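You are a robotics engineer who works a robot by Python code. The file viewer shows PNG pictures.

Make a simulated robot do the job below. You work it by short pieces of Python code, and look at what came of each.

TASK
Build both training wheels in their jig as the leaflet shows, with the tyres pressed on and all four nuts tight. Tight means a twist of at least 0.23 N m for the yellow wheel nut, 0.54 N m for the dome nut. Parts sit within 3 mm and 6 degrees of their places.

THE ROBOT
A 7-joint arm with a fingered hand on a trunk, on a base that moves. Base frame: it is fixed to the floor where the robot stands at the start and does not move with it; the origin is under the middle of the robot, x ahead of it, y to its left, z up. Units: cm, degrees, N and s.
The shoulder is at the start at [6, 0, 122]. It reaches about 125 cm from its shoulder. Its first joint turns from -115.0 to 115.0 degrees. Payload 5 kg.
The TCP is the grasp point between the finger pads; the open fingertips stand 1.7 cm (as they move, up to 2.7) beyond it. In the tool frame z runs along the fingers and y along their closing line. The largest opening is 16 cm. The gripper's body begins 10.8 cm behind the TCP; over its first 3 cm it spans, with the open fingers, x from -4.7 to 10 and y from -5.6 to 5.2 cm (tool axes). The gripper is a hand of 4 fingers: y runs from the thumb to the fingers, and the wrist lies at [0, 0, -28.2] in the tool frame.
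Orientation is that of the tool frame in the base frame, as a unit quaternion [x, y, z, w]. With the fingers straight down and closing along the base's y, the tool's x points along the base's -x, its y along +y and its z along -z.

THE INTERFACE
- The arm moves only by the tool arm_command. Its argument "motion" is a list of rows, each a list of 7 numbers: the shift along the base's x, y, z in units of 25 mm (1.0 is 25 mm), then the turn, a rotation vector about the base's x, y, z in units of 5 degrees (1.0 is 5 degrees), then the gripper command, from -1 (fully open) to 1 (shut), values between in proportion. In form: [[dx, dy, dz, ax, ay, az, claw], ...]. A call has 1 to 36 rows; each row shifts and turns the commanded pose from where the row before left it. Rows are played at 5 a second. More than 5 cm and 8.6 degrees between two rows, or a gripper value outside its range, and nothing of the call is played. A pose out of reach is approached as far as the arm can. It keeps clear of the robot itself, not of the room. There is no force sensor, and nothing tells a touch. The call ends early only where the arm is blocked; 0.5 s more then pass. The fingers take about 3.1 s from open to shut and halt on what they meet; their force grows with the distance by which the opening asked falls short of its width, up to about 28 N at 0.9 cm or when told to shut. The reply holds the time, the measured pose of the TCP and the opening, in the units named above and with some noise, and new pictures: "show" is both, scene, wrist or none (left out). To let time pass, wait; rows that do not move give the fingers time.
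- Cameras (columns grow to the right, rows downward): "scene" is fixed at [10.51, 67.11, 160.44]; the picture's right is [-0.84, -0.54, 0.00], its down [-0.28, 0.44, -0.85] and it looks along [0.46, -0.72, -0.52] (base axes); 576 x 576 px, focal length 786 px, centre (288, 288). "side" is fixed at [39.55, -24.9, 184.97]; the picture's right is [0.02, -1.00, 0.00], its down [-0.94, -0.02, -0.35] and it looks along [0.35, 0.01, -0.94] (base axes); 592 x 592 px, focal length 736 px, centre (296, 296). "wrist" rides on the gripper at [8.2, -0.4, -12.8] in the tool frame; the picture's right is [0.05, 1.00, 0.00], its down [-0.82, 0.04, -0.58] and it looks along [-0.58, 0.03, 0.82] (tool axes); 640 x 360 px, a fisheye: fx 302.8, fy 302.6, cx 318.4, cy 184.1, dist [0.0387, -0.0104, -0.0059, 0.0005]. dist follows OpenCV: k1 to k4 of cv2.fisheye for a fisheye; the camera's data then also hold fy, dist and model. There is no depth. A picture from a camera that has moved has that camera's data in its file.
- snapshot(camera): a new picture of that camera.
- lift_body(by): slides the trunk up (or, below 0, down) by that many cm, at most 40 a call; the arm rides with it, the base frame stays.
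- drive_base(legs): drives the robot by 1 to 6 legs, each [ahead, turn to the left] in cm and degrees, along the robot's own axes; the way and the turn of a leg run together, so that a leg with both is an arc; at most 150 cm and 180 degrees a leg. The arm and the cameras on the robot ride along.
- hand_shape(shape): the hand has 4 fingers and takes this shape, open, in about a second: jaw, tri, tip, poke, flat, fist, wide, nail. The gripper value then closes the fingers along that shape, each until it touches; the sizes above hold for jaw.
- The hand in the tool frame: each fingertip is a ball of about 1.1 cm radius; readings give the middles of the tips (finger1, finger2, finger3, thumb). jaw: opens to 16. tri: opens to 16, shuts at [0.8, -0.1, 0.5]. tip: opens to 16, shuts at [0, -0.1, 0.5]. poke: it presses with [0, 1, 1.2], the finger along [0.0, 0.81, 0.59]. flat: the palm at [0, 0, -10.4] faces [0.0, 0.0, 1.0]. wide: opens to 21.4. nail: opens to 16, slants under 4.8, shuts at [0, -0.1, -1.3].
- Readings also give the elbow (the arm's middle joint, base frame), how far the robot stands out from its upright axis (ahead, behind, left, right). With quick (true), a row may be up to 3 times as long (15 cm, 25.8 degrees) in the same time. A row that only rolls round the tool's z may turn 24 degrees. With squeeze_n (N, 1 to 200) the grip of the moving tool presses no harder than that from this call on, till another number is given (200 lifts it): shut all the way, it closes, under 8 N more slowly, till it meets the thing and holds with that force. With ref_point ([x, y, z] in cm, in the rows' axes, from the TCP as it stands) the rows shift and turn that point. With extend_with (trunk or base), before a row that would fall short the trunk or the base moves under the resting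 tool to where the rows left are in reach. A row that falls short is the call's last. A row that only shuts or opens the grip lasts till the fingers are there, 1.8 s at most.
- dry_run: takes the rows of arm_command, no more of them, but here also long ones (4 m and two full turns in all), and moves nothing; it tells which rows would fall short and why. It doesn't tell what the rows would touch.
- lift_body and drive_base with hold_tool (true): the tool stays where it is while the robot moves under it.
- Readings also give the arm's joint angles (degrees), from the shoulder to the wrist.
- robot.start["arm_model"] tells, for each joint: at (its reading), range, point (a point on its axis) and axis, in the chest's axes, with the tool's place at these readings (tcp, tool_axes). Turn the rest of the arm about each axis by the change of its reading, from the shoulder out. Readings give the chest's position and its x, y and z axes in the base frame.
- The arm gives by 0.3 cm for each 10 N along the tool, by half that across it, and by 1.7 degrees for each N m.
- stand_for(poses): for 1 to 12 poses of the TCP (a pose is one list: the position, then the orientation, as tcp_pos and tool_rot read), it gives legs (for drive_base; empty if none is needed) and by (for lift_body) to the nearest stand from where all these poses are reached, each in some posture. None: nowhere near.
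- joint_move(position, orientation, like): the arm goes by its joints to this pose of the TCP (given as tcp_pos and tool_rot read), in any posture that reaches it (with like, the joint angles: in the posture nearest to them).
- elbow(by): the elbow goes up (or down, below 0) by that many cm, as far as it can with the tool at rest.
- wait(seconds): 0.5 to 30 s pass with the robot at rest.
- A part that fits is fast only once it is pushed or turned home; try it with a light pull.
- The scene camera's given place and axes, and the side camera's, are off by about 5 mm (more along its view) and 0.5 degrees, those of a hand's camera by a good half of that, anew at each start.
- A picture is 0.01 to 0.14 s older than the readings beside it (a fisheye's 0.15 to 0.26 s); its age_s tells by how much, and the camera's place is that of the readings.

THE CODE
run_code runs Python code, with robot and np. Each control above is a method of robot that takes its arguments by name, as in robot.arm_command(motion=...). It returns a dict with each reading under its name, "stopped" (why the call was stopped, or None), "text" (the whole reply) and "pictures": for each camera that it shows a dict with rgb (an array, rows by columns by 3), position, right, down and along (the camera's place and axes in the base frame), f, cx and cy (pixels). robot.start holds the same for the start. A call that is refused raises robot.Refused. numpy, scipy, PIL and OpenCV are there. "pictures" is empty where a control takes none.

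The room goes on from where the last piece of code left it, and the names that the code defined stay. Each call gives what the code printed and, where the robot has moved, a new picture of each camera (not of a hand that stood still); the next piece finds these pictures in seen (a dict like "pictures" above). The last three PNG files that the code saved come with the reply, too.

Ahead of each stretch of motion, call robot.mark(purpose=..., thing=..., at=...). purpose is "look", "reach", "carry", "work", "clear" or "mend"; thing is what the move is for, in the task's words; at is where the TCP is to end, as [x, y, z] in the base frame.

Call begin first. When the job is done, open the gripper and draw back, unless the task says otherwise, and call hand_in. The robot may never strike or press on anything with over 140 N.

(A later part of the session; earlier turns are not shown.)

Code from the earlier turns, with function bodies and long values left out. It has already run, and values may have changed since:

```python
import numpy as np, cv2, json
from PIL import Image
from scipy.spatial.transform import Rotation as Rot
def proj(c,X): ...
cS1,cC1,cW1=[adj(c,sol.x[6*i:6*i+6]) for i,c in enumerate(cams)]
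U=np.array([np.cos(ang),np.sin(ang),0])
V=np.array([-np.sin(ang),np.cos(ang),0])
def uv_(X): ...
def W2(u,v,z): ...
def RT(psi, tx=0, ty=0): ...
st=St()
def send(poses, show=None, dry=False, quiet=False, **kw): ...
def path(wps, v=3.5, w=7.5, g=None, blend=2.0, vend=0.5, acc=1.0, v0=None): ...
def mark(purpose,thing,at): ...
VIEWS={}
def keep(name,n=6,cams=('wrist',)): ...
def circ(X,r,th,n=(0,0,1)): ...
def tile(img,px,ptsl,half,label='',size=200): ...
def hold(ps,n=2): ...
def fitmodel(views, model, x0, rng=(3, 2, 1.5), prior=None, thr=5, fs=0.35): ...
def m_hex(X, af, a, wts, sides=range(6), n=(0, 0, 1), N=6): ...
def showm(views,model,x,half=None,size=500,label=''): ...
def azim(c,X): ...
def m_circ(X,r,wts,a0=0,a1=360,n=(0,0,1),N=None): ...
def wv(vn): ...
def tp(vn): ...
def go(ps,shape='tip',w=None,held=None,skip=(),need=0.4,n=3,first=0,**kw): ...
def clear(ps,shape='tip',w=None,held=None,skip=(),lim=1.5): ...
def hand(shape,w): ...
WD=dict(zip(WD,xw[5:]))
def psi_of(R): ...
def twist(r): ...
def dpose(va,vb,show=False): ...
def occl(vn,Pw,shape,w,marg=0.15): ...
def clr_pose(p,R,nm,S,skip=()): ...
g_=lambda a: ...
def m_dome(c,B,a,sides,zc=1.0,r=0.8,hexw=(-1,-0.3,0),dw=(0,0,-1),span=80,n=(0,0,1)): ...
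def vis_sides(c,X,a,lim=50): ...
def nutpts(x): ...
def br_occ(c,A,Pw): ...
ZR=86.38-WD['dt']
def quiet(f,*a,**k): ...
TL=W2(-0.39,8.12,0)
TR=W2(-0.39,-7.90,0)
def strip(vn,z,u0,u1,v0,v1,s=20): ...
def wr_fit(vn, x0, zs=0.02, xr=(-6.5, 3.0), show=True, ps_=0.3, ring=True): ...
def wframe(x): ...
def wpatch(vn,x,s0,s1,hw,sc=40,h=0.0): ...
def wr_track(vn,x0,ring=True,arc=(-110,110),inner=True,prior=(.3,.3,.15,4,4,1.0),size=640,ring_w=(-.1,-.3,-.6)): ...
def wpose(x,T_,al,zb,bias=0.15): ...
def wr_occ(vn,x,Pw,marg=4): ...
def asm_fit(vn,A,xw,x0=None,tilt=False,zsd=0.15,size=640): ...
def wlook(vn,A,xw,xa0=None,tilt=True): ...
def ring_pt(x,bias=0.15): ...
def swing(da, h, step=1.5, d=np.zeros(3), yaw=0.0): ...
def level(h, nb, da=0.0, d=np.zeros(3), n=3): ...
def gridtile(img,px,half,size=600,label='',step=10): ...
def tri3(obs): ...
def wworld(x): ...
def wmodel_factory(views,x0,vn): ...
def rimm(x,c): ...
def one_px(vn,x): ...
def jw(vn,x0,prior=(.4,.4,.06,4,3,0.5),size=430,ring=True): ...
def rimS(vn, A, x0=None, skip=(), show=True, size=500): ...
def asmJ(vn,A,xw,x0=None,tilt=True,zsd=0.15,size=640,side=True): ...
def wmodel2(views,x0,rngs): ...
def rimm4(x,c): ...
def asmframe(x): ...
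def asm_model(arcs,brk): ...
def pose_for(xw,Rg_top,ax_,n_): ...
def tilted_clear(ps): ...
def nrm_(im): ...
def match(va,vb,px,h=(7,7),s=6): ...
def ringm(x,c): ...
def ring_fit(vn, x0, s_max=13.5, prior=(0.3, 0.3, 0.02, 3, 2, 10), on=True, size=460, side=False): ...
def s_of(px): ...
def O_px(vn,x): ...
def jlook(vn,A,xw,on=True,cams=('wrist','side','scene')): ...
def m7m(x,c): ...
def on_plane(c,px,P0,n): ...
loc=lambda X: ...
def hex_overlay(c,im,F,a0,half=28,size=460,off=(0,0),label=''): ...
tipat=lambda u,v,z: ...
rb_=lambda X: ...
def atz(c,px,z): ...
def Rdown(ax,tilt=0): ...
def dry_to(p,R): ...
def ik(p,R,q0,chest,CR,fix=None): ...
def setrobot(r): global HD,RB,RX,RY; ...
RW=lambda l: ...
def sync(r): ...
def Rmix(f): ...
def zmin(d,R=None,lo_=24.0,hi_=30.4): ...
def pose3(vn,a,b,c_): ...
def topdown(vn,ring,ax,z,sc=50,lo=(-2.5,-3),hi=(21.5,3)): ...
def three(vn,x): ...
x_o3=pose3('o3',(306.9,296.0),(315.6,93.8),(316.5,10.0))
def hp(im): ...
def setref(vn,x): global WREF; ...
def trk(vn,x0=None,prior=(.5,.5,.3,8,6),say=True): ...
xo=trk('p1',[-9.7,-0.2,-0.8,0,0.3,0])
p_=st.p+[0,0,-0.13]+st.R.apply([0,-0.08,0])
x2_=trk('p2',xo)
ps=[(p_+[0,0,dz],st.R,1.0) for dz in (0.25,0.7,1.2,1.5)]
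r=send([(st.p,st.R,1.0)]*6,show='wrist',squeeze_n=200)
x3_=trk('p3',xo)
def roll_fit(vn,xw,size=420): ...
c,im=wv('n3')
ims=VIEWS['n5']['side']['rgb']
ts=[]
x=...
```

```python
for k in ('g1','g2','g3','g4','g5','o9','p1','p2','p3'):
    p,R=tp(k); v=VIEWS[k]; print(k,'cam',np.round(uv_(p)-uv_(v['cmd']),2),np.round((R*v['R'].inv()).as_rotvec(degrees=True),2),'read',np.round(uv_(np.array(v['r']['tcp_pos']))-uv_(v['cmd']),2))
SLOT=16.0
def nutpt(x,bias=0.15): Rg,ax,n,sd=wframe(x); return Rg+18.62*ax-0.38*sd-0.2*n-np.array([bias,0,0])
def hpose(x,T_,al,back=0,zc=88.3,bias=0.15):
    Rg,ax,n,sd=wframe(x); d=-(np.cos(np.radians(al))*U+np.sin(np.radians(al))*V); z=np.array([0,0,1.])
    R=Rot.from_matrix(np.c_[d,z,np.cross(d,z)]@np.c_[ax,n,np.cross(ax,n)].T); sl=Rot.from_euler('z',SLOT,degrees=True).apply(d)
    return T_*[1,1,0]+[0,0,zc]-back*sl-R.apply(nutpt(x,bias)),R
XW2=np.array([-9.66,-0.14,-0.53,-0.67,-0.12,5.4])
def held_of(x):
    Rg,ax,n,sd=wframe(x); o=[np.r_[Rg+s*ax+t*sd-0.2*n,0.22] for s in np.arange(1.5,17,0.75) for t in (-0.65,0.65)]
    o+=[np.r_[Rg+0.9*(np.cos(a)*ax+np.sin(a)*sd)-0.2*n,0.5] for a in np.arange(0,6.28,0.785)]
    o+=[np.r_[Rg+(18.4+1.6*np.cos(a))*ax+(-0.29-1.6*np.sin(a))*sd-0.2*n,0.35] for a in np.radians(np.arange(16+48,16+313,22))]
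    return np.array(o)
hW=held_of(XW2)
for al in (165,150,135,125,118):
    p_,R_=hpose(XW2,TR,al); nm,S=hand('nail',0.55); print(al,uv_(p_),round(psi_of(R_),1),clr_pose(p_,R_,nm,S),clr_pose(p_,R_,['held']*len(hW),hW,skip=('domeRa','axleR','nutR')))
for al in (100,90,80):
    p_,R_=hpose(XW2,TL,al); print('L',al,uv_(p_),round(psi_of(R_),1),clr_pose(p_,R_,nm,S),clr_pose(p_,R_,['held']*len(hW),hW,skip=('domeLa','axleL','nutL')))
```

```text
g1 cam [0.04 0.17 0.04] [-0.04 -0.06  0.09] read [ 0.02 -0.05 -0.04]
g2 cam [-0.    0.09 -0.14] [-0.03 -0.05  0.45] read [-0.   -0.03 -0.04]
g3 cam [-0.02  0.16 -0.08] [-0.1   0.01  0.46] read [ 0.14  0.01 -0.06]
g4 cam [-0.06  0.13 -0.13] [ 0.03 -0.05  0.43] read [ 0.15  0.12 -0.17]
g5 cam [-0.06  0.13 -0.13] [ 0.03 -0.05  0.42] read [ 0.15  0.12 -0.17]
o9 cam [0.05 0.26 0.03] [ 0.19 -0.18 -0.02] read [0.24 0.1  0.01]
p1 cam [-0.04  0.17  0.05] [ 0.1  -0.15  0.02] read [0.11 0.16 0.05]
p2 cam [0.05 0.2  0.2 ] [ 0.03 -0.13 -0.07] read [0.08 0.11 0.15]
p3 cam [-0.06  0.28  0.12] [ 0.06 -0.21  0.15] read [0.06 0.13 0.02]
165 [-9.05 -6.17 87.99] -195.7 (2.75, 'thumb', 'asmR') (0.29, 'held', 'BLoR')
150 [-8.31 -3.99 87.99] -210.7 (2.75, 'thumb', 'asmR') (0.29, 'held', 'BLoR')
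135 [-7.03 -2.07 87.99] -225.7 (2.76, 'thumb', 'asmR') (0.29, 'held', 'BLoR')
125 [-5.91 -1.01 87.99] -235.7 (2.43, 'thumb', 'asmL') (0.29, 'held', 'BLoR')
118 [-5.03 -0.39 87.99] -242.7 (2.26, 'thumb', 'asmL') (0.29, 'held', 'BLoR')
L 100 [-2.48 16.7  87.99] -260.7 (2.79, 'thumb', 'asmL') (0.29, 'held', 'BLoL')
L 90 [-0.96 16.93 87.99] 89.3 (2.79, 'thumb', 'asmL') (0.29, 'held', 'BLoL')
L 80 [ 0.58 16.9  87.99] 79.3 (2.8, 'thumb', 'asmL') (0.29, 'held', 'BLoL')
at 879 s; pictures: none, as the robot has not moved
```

```python
st.p=st.p+0.12*V+[0,0,0.15]
pE,RE=hpose(XW2,TR,165); pP,RP=hpose(XW2,TR,165,back=2.7,zc=88.4)
mark('carry','wrench to the right dome nut',pE)
R1=Rot.from_euler('z',4,degrees=True)*RT(-271,-2)
wps=[(W2(-10.9,-0.6,86.6),R1),(W2(-11.6,-3.0,88.9),Rot.from_euler('z',-38,degrees=True)*RP),(pP+[0,0,0.25]-0.4*U,Rot.from_euler('z',-3,degrees=True)*RP),(pP,RP)]
ps=path(wps,v=2.0,w=6,acc=0.5,blend=1.5,vend=0.25)
print(clear(ps,'nail',0.55,hW)[:6])
r=go(ps,'nail',w=0.55,held=hW,skip=('table',),need=0.3,n=3); print(r['fingertips'],twist(r))
keep('q1',10,cams=('wrist','scene','side')); xq=trk('q1',np.r_[x3_[:5],5.4])
Image.fromarray(cv2.resize(g_(VIEWS['q1']['wrist']['rgb']),None,fx=2,fy=2,interpolation=cv2.INTER_CUBIC)).save('a.png')
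Image.fromarray(np.hstack([tile(g_(VIEWS['q1']['scene']['rgb']),proj(cC1,TR+[0,0,88]-2*U),[],40,'q1',700),tile(g_(VIEWS['q1']['side']['rgb']),proj(cS1,TR+[0,0,88]-2*U),[],50,'q1',700)])).save('b.png')
```

```text
[((0.4, 'held', 17), 'BLoR'), ((0.72, 'held', 17), 'domeRa'), ((0.87, 'thumb', 0), 'asmR'), ((0.99, 'held', 17), 'nutR'), ((1.13, 'held', 17), 'axleR')]
18 rows [((0.4, 'held', 17), 'BLoR'), ((0.72, 'held', 17), 'domeRa'), ((0.87, 'thumb', 0), 'asmR'), ((0.99, 'held', 17), 'nutR'), ((1.13, 'held', 17), 'axleR')]
t 882.9 stop None bench [-11.81  -6.13  87.98] err [-0.08  0.07 -0.11] rerr [ 0.2   0.11 -0.02] w 0.54 q [15.8, 34.3, -6.9, 135.9, -7.7, 8.9, 81.4] elbow [-19.6    5.25 160.81]
[[2.99, 9.46, 0.34], [-0.01, 1.4, -1.0], [-2.99, 9.45, 0.48], [0.01, -1.84, -1.34]] [ 0.25  0.22 -0.12]
q1 wrench [-9.65, -0.17, -0.43, -0.57, 0.06, 5.4] n 5 cc [0.95, 0.83, 0.66, 0.98, 0.99] res 0.33
at 883 s; pictures: scene, wrist, side, a.png, b.png
```

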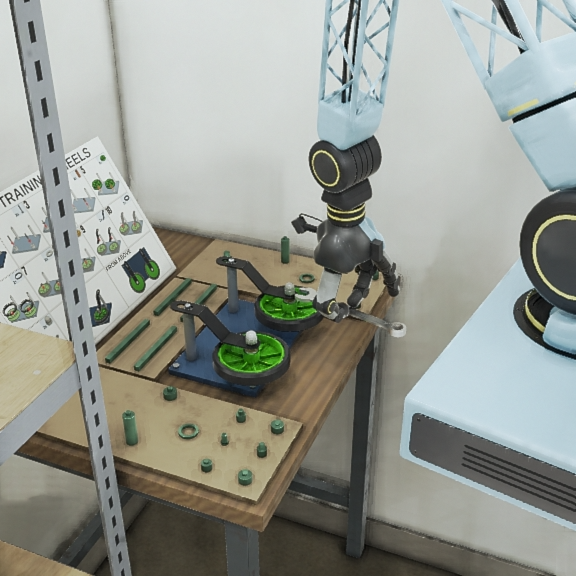

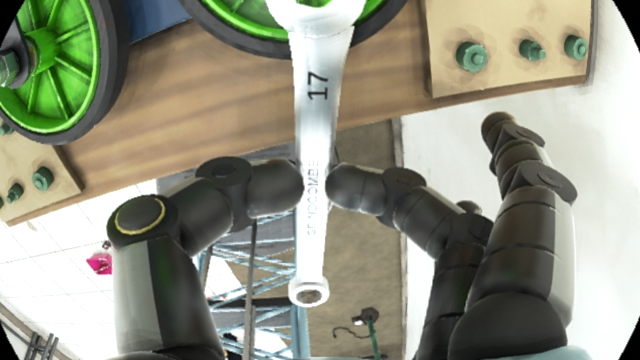

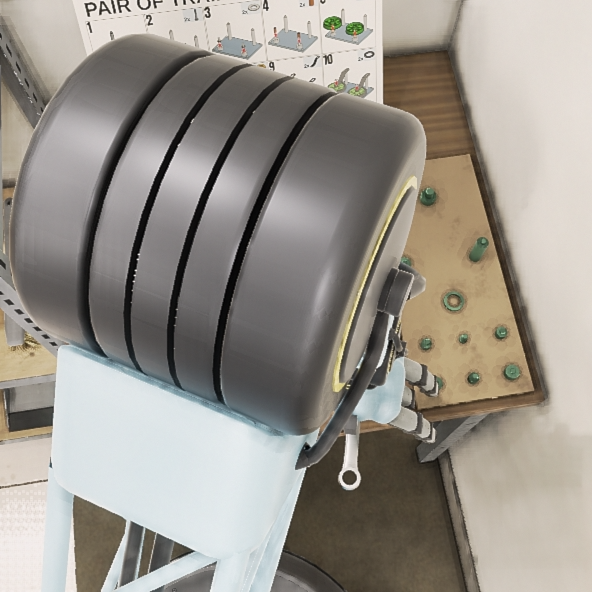

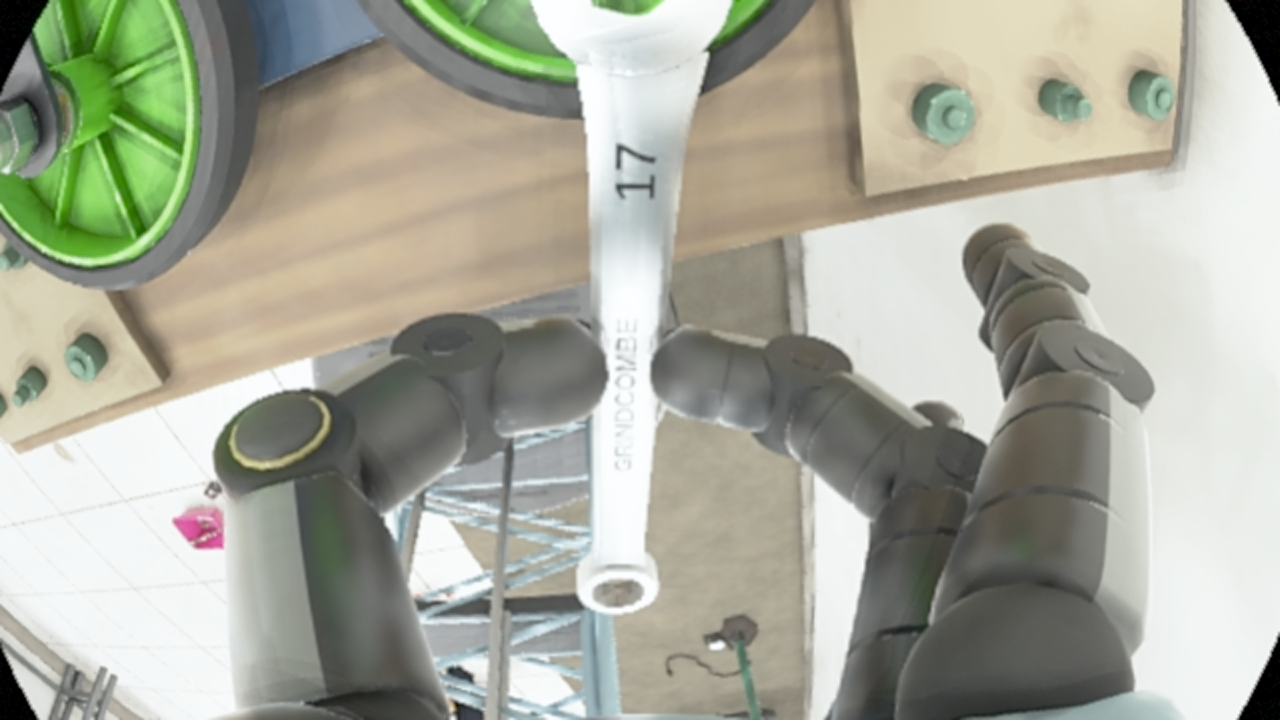

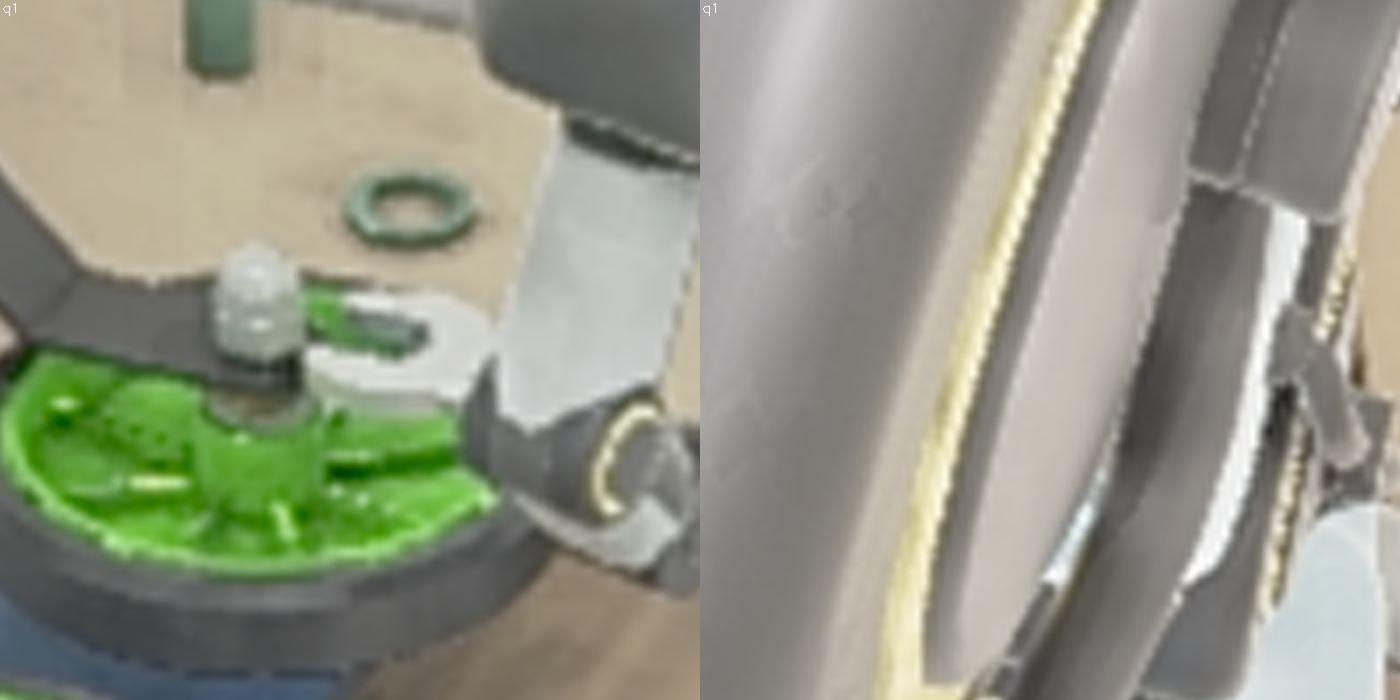

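```python
def head_pts(Rg,ax,n,sd,h):
    a=np.radians(SLOT); e1=np.cos(a)*ax-np.sin(a)*sd; e2=-np.sin(a)*ax-np.cos(a)*sd; N_=Rg+18.62*ax-0.38*sd+h*n; C=Rg+18.4*ax-0.29*sd+h*n
    th=np.radians(np.r_[np.linspace(32,140,14),np.linspace(195,328,16)])
    arc=C+1.93*(np.outer(np.cos(th),e1)+np.outer(np.sin(th),e2)); s=np.linspace(-0.55,1.26,8)
    return np.vstack([arc,N_+np.outer(s,e1)+0.87*e2,N_+np.outer(s,e1)-0.87*e2,[N_-0.98*e1]])
def wr_world(vn,x,bias=0.15):
    p,R=tp(vn); Rg,ax,n,sd=wframe(x); return p+R.apply(Rg-[bias,0,0]),R.apply(ax),R.apply(n),R.apply(sd)
def rimW(vn,A,x,zfix=True,size=460):
    c,im=wv(vn); a=uv_(A); th=np.arange(0,360,2.0); P0=A*[1,1,0]+[0,0,ZR]; out=[]
    def arcs(C): return [m_circ(C,WD['rt']+0.06,(0,-1,0),0,360,N=180),m_circ(C,WD['ri'],(0,1,0),0,360,N=180)]
    Rg,ax,n,sd=wr_world(vn,x,0); hull=cv2.convexHull(proj(c,np.vstack([head_pts(Rg,ax,n,sd,0.15),head_pts(Rg,ax,n,sd,-0.55)])).astype(np.float32)); ks=[]
    for i,a_ in enumerate(arcs(P0)):
        q=proj(c,a_[0]); k=~(occl(vn,a_[0],'nail',0.6,0.3)|wr_occ(vn,x,a_[0],3)|br_occ(c,A,a_[0]))&np.array([cv2.pointPolygonTest(hull,(float(u),float(v)),True)<-3 for u,v in q])
        d=(a_[0]-P0); d/=np.linalg.norm(d,axis=1,keepdims=True); vd=c['pos']-a_[0]; vd/=np.linalg.norm(vd,axis=1,keepdims=True); f=np.sum(d*vd,1)
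        k&=(f<0.12) if i==0 else (f>0.08)
        ks.append(k)
    def m(y,c): return [(a_[0][k],a_[1][k],a_[2][k],a_[3]) for a_,k in zip(arcs(P0+y[0]*U+y[1]*V+[0,0,y[2]]),ks) if k.sum()]
    y=fitmodel([(c,im)],m,[0,0,0],prior=[.4,.4,0.02 if zfix else 0.3],rng=(5,3,1.5),thr=4)
    return P0+y[0]*U+y[1]*V+[0,0,y[2]],showm([(c,im)],m,y,size=size,label=vn)[0]
def domeC(vn,A,size=460):
    im=VIEWS[vn]['scene']['rgb']
    def m(y,c): return m_dome(c,A*[1,1,0]+y[0]*U+y[1]*V+[0,0,87.89],0,[],1.18,0.815,span=80)
    return im
XQ=np.r_[xq[:2],xq[2]-0.12,xq[3:]]
Cr,t1=rimW('q1',TR,xq); Cl,t2=rimW('q1',TL,xq,zfix=False); print('rims',uv_(Cr),uv_(Cl))
W_=wr_world('q1',XQ); p,R=tp('q1'); print('slot centre',uv_(p+R.apply(nutpt(XQ))),'unbiased',uv_(p+R.apply(nutpt(XQ,0))),'normal',np.degrees([W_[2]@U,W_[2]@V]))
th=np.radians(-1+60*np.arange(6)); nutp=np.vstack([TR*[1,1,0]+[0,0,z]+0.98*(np.outer(np.cos(th),U)+np.outer(np.sin(th),V)) for z in (87.89,88.69)]+[TR*[1,1,0]+[0,0,89.88]])
t3=tile(g_(VIEWS['q1']['scene']['rgb']),proj(cC1,TR+[0,0,88]-1.8*U),[proj(cC1,head_pts(*W_,0.15)),proj(cC1,head_pts(*W_,-0.55)[14:30]),proj(cC1,nutp)],26,'q1',920)
t4=tile(VIEWS['q1']['side']['rgb'],proj(cS1,W_[0]),[proj(cS1,circ(W_[0]+0.3*W_[2],r_,np.radians(np.arange(0,360,15)))) for r_ in (0.92,1.375)],18,'q1',460)
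Image.fromarray(np.hstack([t3,np.vstack([t1,t4])])).save('a.png'); Image.fromarray(t2).save('b.png')
```

```text
fit n 34 mad 0.08 inl 0.91 x [0.049, -0.049, -0.0] sd [0.008, 0.007, 0.025]
fit n 80 mad 0.08 inl 0.99 x [0.105, -0.151, -0.038] sd [0.008, 0.026, 0.031]
rims [-0.34 -7.95 85.94] [-0.28  7.97 85.91]
slot centre [-3.14 -7.86 88.26] unbiased [-2.99 -7.9  88.26] normal [ 0.24 -0.26]
at 883 s; pictures: a.png, b.png
```

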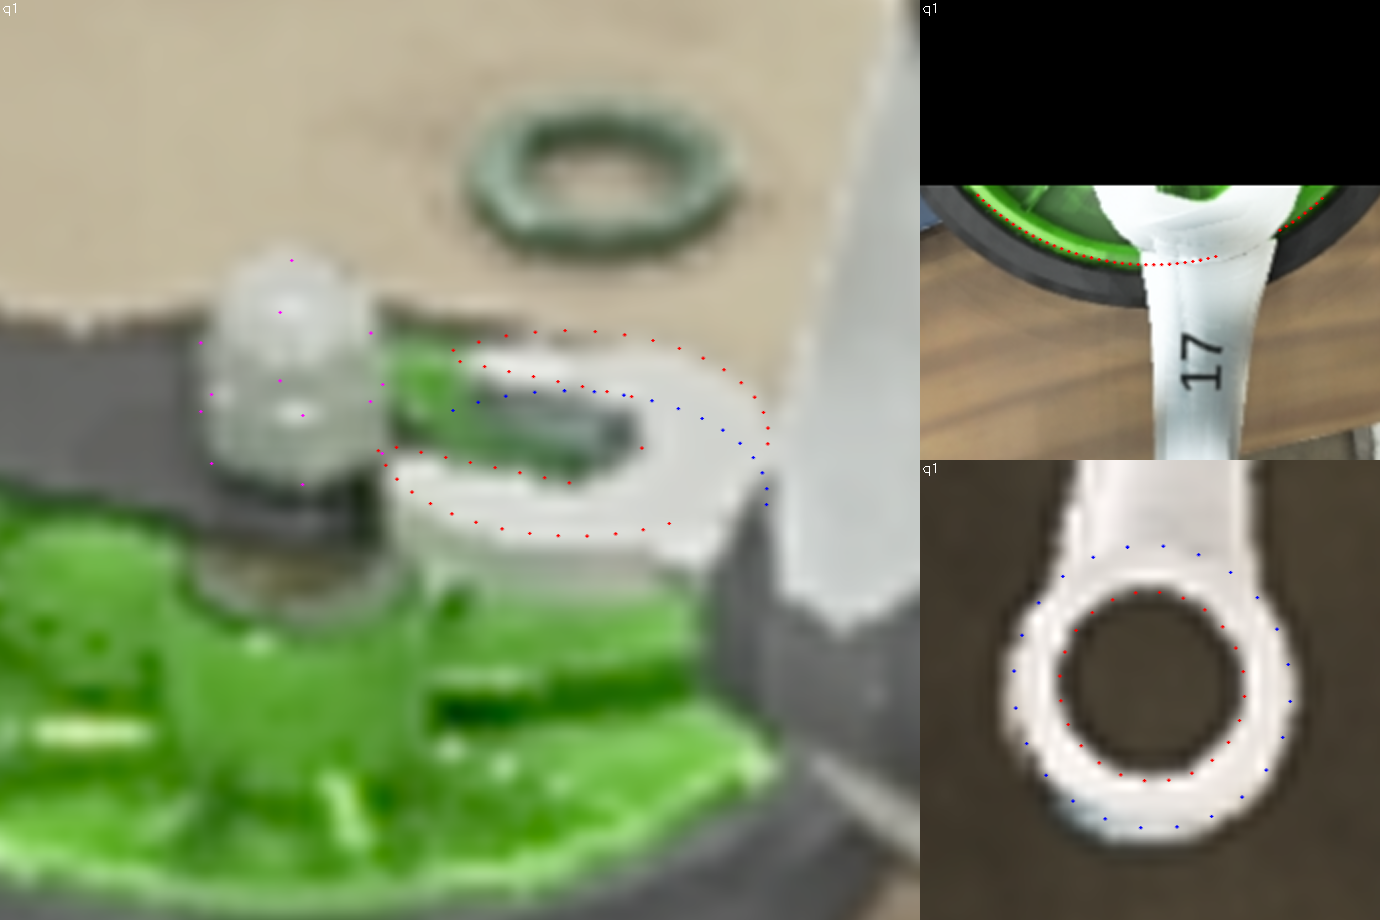

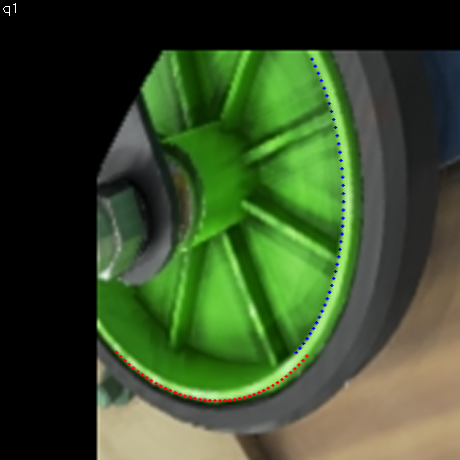

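```python
def olook(vn,A,x,a0=None,back=1.0):
    keep(vn,8,cams=('wrist','scene')); x=trk(vn,x,prior=(.5,.5,.1,8,6),say=False); x=trk(vn,x,prior=(.5,.5,.1,8,6)); X_=np.r_[x[:2],x[2]-0.12,x[3:]]
    Cr,t1=quiet(rimW,vn,A,x,size=400); W_=wr_world(vn,X_); p,R=tp(vn); S=p+R.apply(nutpt(X_,0)); d=-W_[1]; al=np.degrees(np.arctan2(d@V,d@U))%360
    sl=Rot.from_euler('z',SLOT,degrees=True).apply(W_[1]*[1,1,0]); e=Cr-S; v=VIEWS[vn]
    print('  alpha %.1f hand %.1f'%(al,psi_of(st.R)%360),'rim',np.round(uv_(Cr)[:2],2),'slot',np.round(uv_(S),2),'rim ahead %.2f left %.2f'%(e@sl,e@np.cross([0,0,1.],sl)),'twist %.2f %.2f'%((R*st.R.inv()).as_rotvec(degrees=True)[2],twist(v['r'])[2]),'arm err',np.round(R.inv().apply(p-st.p),2),np.round(R.inv().apply(np.array(v['r']['tcp_pos'])-st.p),2),'w',v['r']['width'])
    im=g_(v['scene']['rgb']); q=proj(cC1,A+[0,0,88]-back*U)
    t2=tile(im,q,[],22,vn,400); t3=tile(im,q,[proj(cC1,head_pts(*W_,0.12)),proj(cC1,A*[1,1,0]+[0,0,89.88])],22,vn,400)
    return x,np.hstack([t1,t2,t3])
mark('work','right dome nut',pE)
p0=st.p.copy(); d0=-0.1*V+np.array([0,0,0.17]); sl=np.cos(np.radians(1))*U+np.sin(np.radians(1))*V
ps=[(p0+d0*f+sl*s,st.R,1.0) for f,s in ((0.7,0.15),(1,0.45),(1,0.75),(1,1.0),(1,1.2))]
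r=send(hold(ps,3),show='wrist',quiet=True); xq,t=olook('q2',TR,xq); Image.fromarray(t).save('a.png')
```

```text
q2 wrench [-9.65, -0.17, -0.42, -0.63, 0.01, 5.4] n 5 cc [0.94, 0.83, 0.71, 0.98, 0.99] res 0.32
  alpha 165.0 hand 164.3 rim [-0.23 -7.88] slot [-1.9 -7.9 88.4] rim ahead 1.67 left -0.01 twist 0.10 0.00 arm err [-0.2  -0.1   0.11] [-0.17  0.01  0.16] w 0.54
at 885 s; pictures: scene, wrist, side, a.png
```

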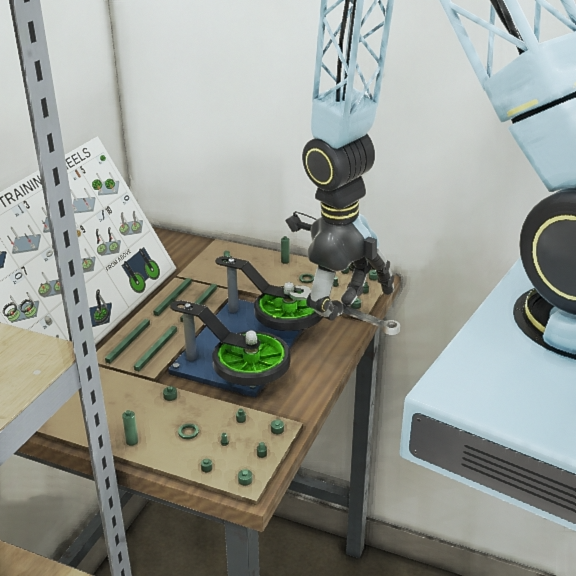

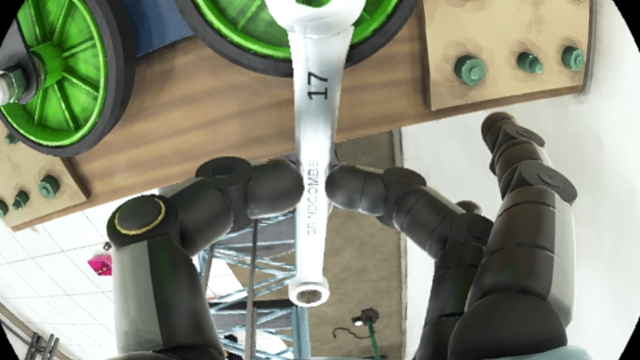

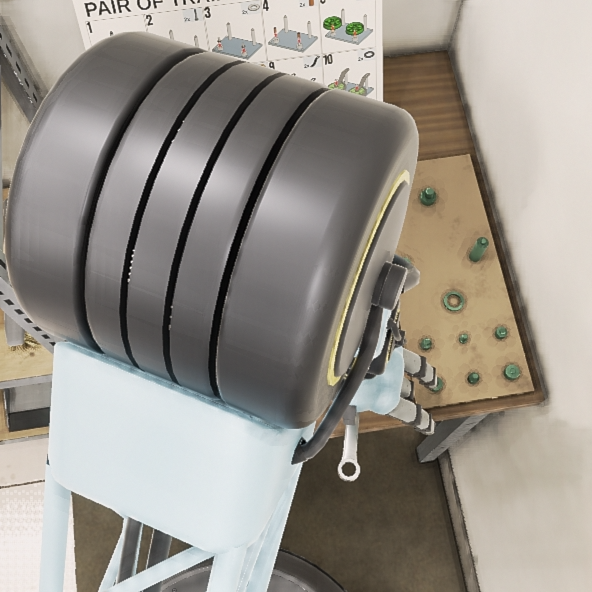

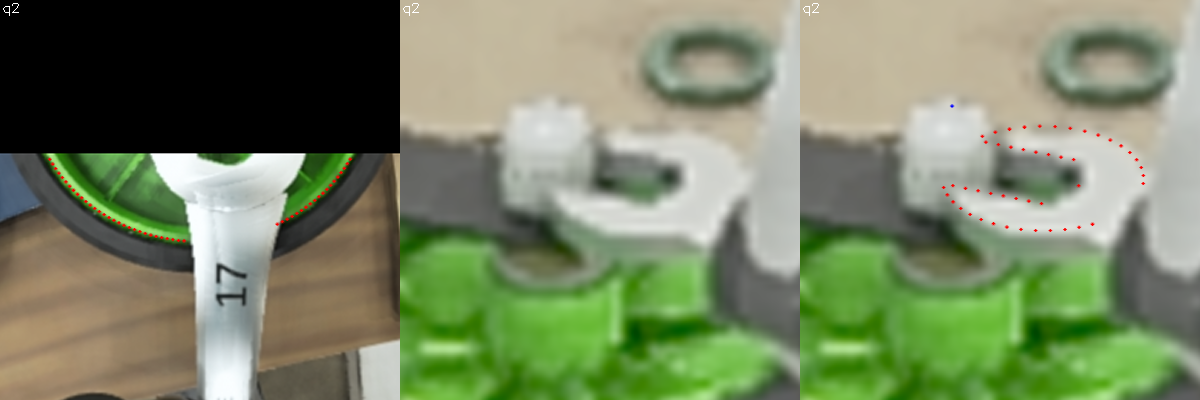

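```python
import inspect
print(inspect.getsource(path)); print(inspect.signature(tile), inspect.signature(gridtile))
keep('q2b',6,('wrist','scene'))
xq2,t_=olook('q2b',TR,xq)
print(type(t_), getattr(t_,'shape',None))
from PIL import Image
Image.fromarray(np.asarray(t_).astype(np.uint8)).save('q2b.png')
```

```text
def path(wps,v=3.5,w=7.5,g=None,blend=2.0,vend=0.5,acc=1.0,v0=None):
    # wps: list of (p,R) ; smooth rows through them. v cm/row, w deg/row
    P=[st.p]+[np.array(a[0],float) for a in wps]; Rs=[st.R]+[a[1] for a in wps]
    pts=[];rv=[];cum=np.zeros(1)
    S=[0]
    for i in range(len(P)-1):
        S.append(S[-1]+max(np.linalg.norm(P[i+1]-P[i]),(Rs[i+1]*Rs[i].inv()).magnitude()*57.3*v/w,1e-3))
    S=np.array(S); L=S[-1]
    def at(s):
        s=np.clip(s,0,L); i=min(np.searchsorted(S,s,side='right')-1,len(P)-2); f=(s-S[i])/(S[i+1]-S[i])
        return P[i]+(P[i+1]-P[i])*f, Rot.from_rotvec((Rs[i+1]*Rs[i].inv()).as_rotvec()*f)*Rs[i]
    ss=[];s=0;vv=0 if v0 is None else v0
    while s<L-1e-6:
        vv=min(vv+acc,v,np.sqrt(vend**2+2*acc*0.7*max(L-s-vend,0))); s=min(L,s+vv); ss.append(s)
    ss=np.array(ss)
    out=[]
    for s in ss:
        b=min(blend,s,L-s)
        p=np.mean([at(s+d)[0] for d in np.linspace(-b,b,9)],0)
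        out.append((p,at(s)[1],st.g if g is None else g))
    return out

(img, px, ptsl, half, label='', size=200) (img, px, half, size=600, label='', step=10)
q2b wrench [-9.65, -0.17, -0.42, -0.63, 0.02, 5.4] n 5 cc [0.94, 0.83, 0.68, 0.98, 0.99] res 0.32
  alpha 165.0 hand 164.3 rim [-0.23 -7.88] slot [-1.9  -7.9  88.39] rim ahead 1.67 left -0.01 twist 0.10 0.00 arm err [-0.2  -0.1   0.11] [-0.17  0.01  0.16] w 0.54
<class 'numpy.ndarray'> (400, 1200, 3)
at 885 s; pictures: q2b.png
```

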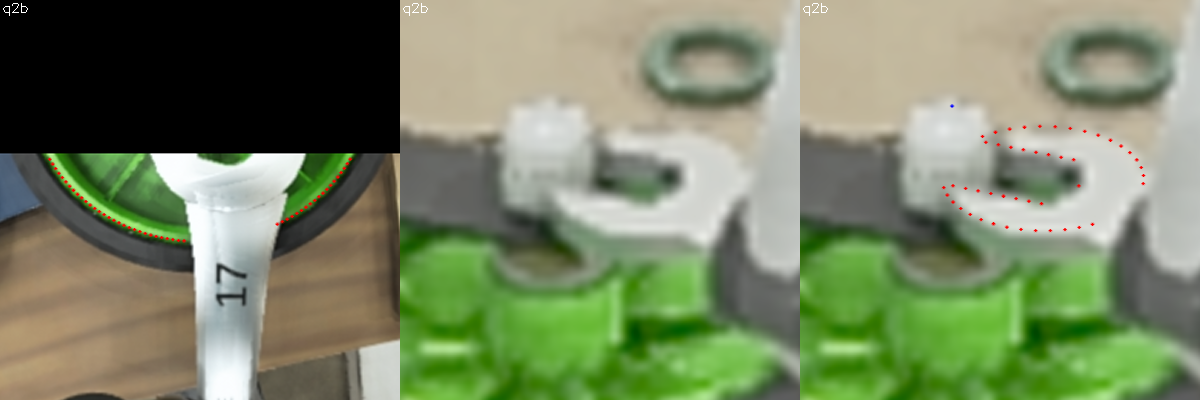

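```python
xq=xq2
sl=np.cos(np.radians(1))*U+np.sin(np.radians(1))*V
pe=st.p+0.8*sl
mark('work','right dome nut',st.p+1.45*sl)
ps=[(st.p+sl*d,st.R,1.0) for d in (0.2,0.4,0.6,0.8)]
r=send(hold(ps,3),show='wrist')
xq,t_=olook('q3',TR,xq); Image.fromarray(t_.astype(np.uint8)).save('a.png')
```

```text
t 886.1 stop None bench [-10.22  -6.1   88.19] err [-0.5   0.1  -0.06] rerr [ 0.31  0.37 -0.22] w 0.52 q [14.9, 34.7, -6.7, 133.8, -6.9, 10.8, 81.8] elbow [-18.84   5.72 160.3 ]
q3 wrench [-9.66, -0.16, -0.41, -0.47, 0.25, 5.4] n 5 cc [0.94, 0.84, 0.68, 0.98, 0.99] res 0.26
  alpha 164.5 hand 164.3 rim [-0.23 -7.92] slot [-1.43 -7.92 88.39] rim ahead 1.20 left -0.01 twist -0.22 -0.12 arm err [-0.51 -0.06  0.06] [-0.21 -0.09  0.17] w 0.52
at 886 s; pictures: scene, wrist, side, a.png
```

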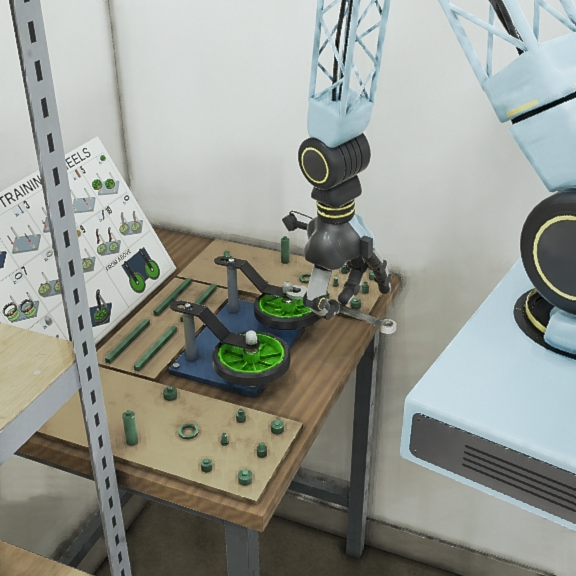

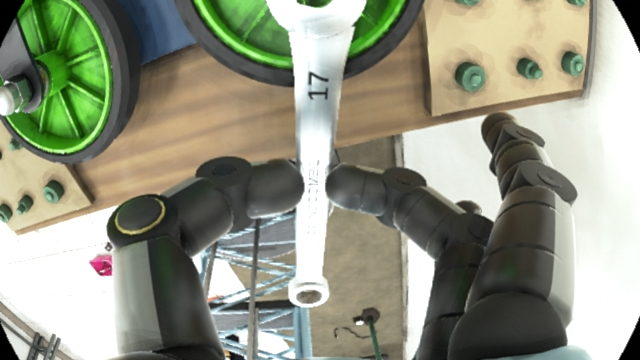

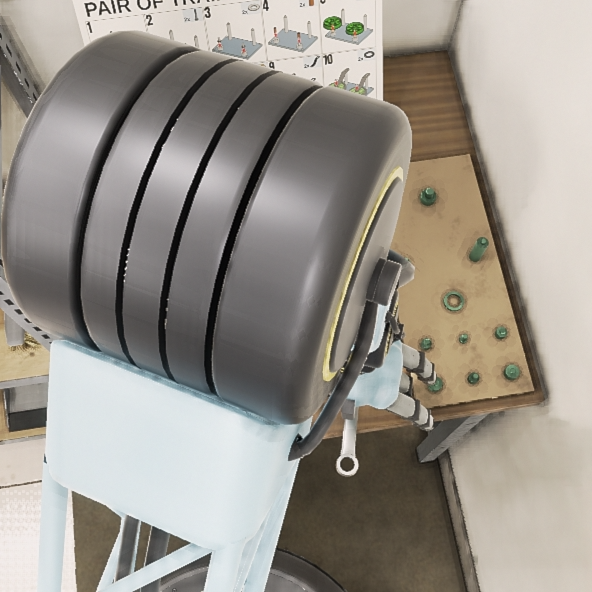

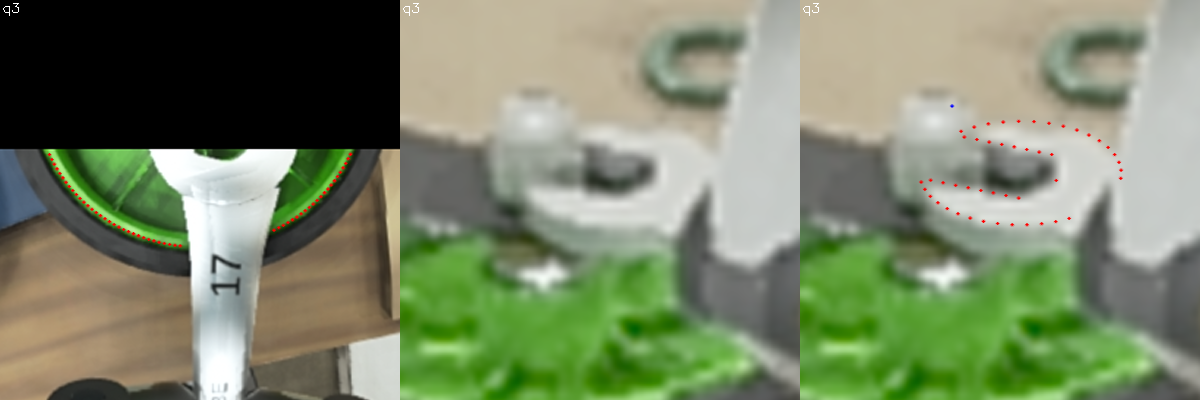

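```python
keep('q3b',16,('wrist','scene'))
q=proj(cC1,TR+[0,0,86.5])
a=g_(VIEWS['q2b']['scene']['rgb']); b=g_(VIEWS['q3b']['scene']['rgb'])
row1=np.hstack([tile(a,q+[-15,0],[],60,'q2b',600),tile(b,q+[-15,0],[],60,'q3b',600)])
q=proj(cC1,TR+[0,0,88.4]-0.5*U)
row2=np.hstack([tile(VIEWS['q2b']['scene']['rgb'],q,[],16,'q2b',600),tile(VIEWS['q3b']['scene']['rgb'],q,[],16,'q3b',600)])
Image.fromarray(np.vstack([row1,row2]).astype(np.uint8)).save('a.png')
p,R=tp('q3b'); print(R.inv().apply(p-st.p),(R*st.R.inv()).as_rotvec(degrees=True))
dpose('q2b','q3b')
```

```text
[-0.51 -0.06  0.06] [ 0.31  0.37 -0.22]
q2b -> q3b n 222 med 0.69 shift [0.553, 0.123, 0.074] turn [0.177, 0.066, -0.114] sd z 0.010 => 0.07 Nm
at 886 s; pictures: a.png
```

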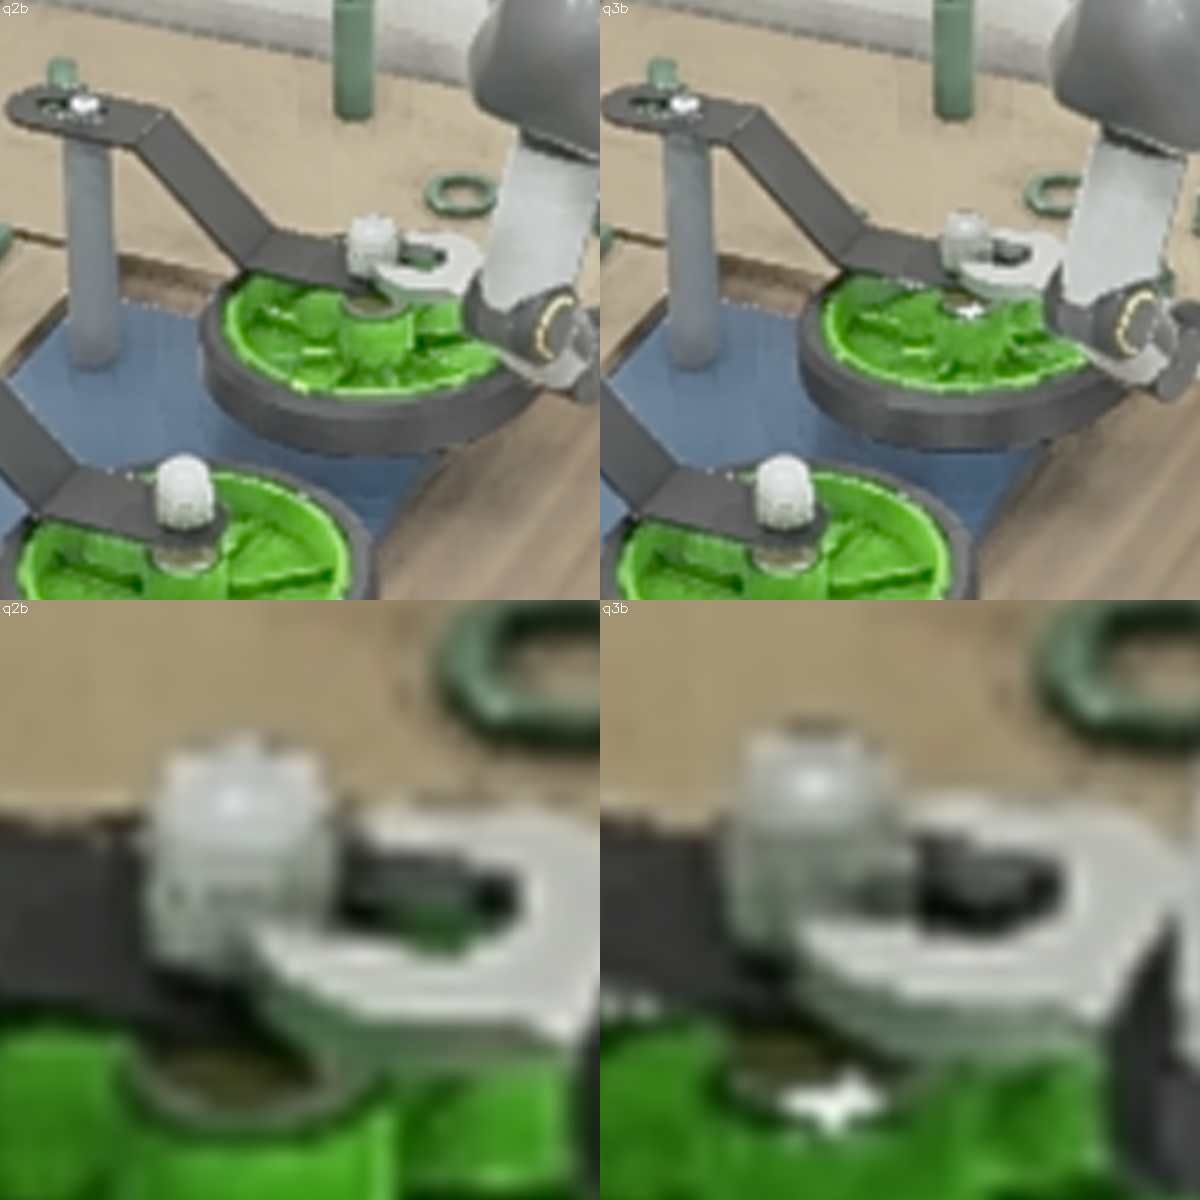

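```python
print(list(VIEWS.keys())[-45:])
for vn in list(VIEWS.keys())[-60:]:
    if 'wrist' in VIEWS[vn]:
        c,im=wv(vn); q=proj(c,TR+[0,0,88.3]); d=np.linalg.norm(c['pos']-(TR+[0,0,88.3]))
        if 5<q[0]<635 and 5<q[1]<355: print(vn,np.round(q),round(d,1),VIEWS[vn]['r']['t'])
```

```text
['g9_0', 'g10', 'g11', 'g12_0', 'g12_1', 'g12_2', 'g12_3', 'g12_4', 'g12_5', 'g12_6', 'g12_7', 'g12_8', 'g13_0', 'g13_1', 'g13_2', 'g13_3', 'g14', 'm0', 'm1', 'm2', 'm2f', 'm3', 'm4', 'm5', 'm6', 'm7', 'm8', 'm9', 'o1', 'o2', 'o3', 'o4', 'o5', 'o6', 'o7', 'o8', 'o9', 'p1', 'p2', 'p3', 'q1', 'q2', 'q2b', 'q3', 'q3b']
g1 [51. 48.] 13.5 735.9
g6 [206. 335.] 34.9 750.7
g7 [203. 347.] 34.4 752.3
g8 [204. 351.] 34.2 753.6
g8s [204. 351.] 34.2 753.6
g9_0 [210. 354.] 34.5 754.7
m1 [252. 323.] 38.5 782.2
m2 [251. 323.] 38.5 784.3
m3 [243. 353.] 35.8 787.4
m4 [239. 348.] 36.0 789.5
m5 [252. 302.] 36.0 792.3
m6 [250. 301.] 36.1 795.3
m7 [211. 344.] 31.4 799.8
m8 [211. 344.] 31.4 799.8
m9 [211. 344.] 31.4 800.4
at 886 s; pictures: none, as the robot has not moved
```

```python
L=[]
for vn in VIEWS:
    if 'wrist' in VIEWS[vn] and 'r' in VIEWS[vn] and VIEWS[vn]['r'].get('t',0)>520:
        try: c,im=wv(vn)
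        except Exception as e: continue
        q=proj(c,TR+[0,0,88.3]); d=np.linalg.norm(c['pos']-(TR+[0,0,88.3]))
        if 5<q[0]<635 and 5<q[1]<355 and d<27: L.append((VIEWS[vn]['r']['t'],vn,np.round(q).tolist(),round(float(d),1)))
for l in sorted(L): print(l)
```

```text
(520.9, 'bR9', [307.0, 117.0], 12.6)
(522.8, 'bR10', [307.0, 117.0], 12.6)
(559.6, 'k12', [313.0, 160.0], 16.1)
(560.7, 'k13', [315.0, 165.0], 16.4)
(562.4, 'k14', [317.0, 177.0], 15.6)
(564.7, 'k15', [315.0, 182.0], 15.4)
(576.6, 'k18', [566.0, 72.0], 20.6)
(577.5, 'k19', [569.0, 77.0], 20.4)
(579.2, 'k20', [579.0, 81.0], 20.0)
(581.8, 'swL9', [584.0, 83.0], 19.6)
(604.6, 'd9', [89.0, 190.0], 23.7)
(608.3, 'd10', [67.0, 28.0], 19.3)
(620.5, 'd11', [62.0, 43.0], 19.6)
(622.0, 'd12', [62.0, 42.0], 19.6)
(630.9, 'd13', [487.0, 259.0], 25.9)
(633.4, 'd14', [64.0, 43.0], 19.7)
(644.8, 'd16', [488.0, 260.0], 25.9)
(645.9, 'd17a', [487.0, 257.0], 25.9)
(647.2, 'd17', [564.0, 138.0], 22.3)
(660.8, 'e4', [318.0, 147.0], 18.0)
(662.4, 'e5', [318.0, 162.0], 16.4)
(667.2, 'e6', [320.0, 164.0], 16.3)
(674.8, 'e7a', [317.0, 159.0], 16.3)
(677.7, 'e7', [318.0, 162.0], 16.4)
(680.4, 'e8', [320.0, 163.0], 16.5)
(681.9, 'e9', [318.0, 164.0], 16.3)
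(693.0, 'e10', [321.0, 163.0], 16.2)
(703.5, 'e11', [318.0, 163.0], 16.3)
(706.5, 'e12', [318.0, 152.0], 17.5)
(710.2, 'e13', [312.0, 176.0], 15.2)
(711.9, 'e14', [312.0, 176.0], 15.2)
(713.5, 'e15', [313.0, 176.0], 15.3)
(714.3, 'e16_0', [313.0, 175.0], 15.3)
(715.1, 'e16_1', [314.0, 176.0], 15.3)
(715.9, 'e16_2', [313.0, 172.0], 15.3)
(717.7, 'e17', [312.0, 177.0], 15.1)
(721.4, 'f1', [501.0, 263.0], 24.7)
(723.1, 'f2', [501.0, 263.0], 24.8)
(724.2, 'f3_0', [544.0, 216.0], 23.1)
(725.0, 'f3_1', [575.0, 153.0], 21.2)
(725.8, 'f3_2', [585.0, 77.0], 19.3)
(735.9, 'g1', [51.0, 48.0], 13.5)
at 886 s; pictures: none, as the robot has not moved
```

```python
rows=[]
for vns in (['e12','e16_2','e17'],['f3_1','f3_2','g1']):
    r1=[];r2=[]
    for vn in vns:
        c,im=wv(vn); q=proj(c,TR+[0,0,88.5]); d=np.linalg.norm(c['pos']-(TR+[0,0,88.3])); h=int(500/d)
        r1.append(tile(g_(im),q,[],h,vn+' az%d'%azim(c,TR),420))
        th=np.radians(-1+60*np.arange(7)); pts=[proj(c,TR*[1,1,0]+0.975*(np.outer(np.cos(th),U)+np.outer(np.sin(th),V))+[0,0,z]) for z in (87.92,88.66)]
        r2.append(tile(g_(im),q,pts,h,vn,420))
    Image.fromarray(np.vstack([np.hstack(r1),np.hstack(r2)]).astype(np.uint8)).save('a.png' if vns[0]=='e12' else 'b.png')
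```

```text
at 886 s; pictures: a.png, b.png
```

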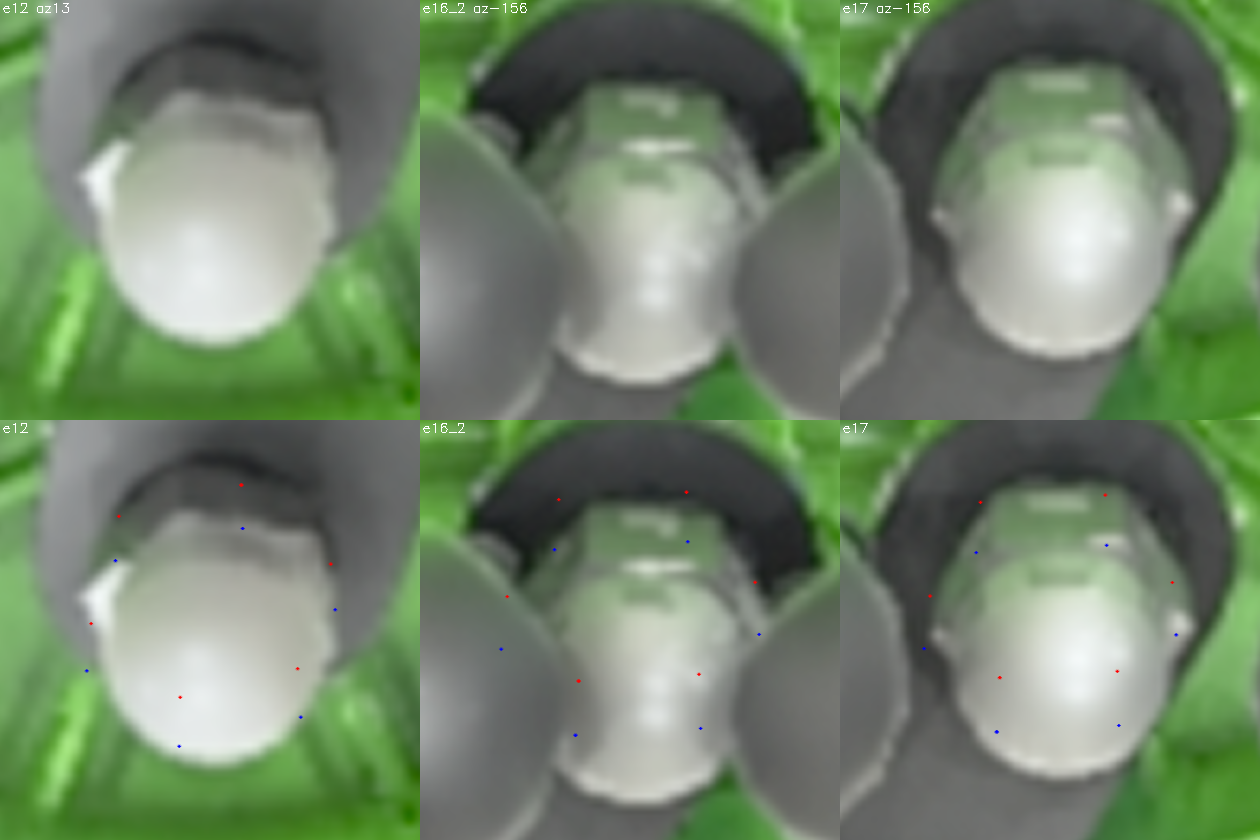

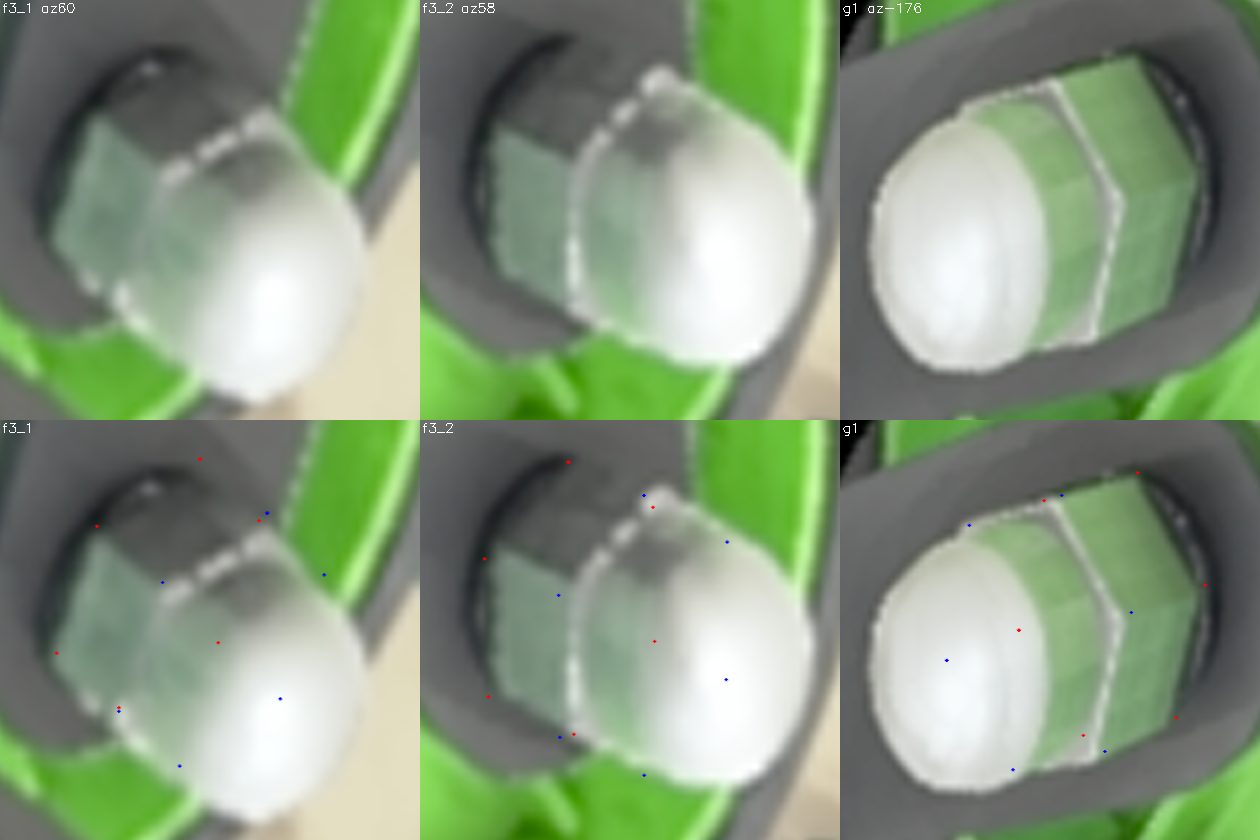

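```python
def ov(vn,x,dz=0,nut=(0,0,0),half=16):
    X_=np.r_[x[:2],x[2]-0.12,x[3:]]; W_=wr_world(vn,X_); im=VIEWS[vn]['scene']['rgb']; q=proj(cC1,TR+[0,0,88.4]-0.7*U)
    N_=TR*[1,1,0]+nut[0]*U+nut[1]*V+[0,0,nut[2]]
    th=np.radians(-1+60*np.arange(7)); H=lambda z:np.vstack([np.linspace(a,b,5) for a,b in zip(*(lambda P:(P[:-1],P[1:]))(N_+0.975*(np.outer(np.cos(th),U)+np.outer(np.sin(th),V))+[0,0,z]))])
    t=np.radians(np.arange(0,360,10)); c0=N_+[0,0,89.08]; vd=c0-cC1['pos']; vd/=np.linalg.norm(vd); e1=np.cross(vd,[0,0,1]); e1/=np.linalg.norm(e1); e2=np.cross(e1,vd)
    dome=c0+0.815*(np.outer(np.cos(t[:19]),e1)+np.outer(np.sin(t[:19]),e2))
    return tile(g_(im),q,[proj(cC1,head_pts(*W_,0.12)+[0,0,dz]),proj(cC1,np.vstack([H(87.89),dome])),proj(cC1,(head_pts(*W_,-0.53)+[0,0,dz]))],half,vn,600),tile(g_(im),q,[],half,vn,600)
a=ov('q2b',xq2); b=ov('q3b',xq,nut=(0.25,-0.05,0))
Image.fromarray(np.vstack([np.hstack(a),np.hstack(b)]).astype(np.uint8)).save('a.png')
```

```text
at 886 s; pictures: a.png
```

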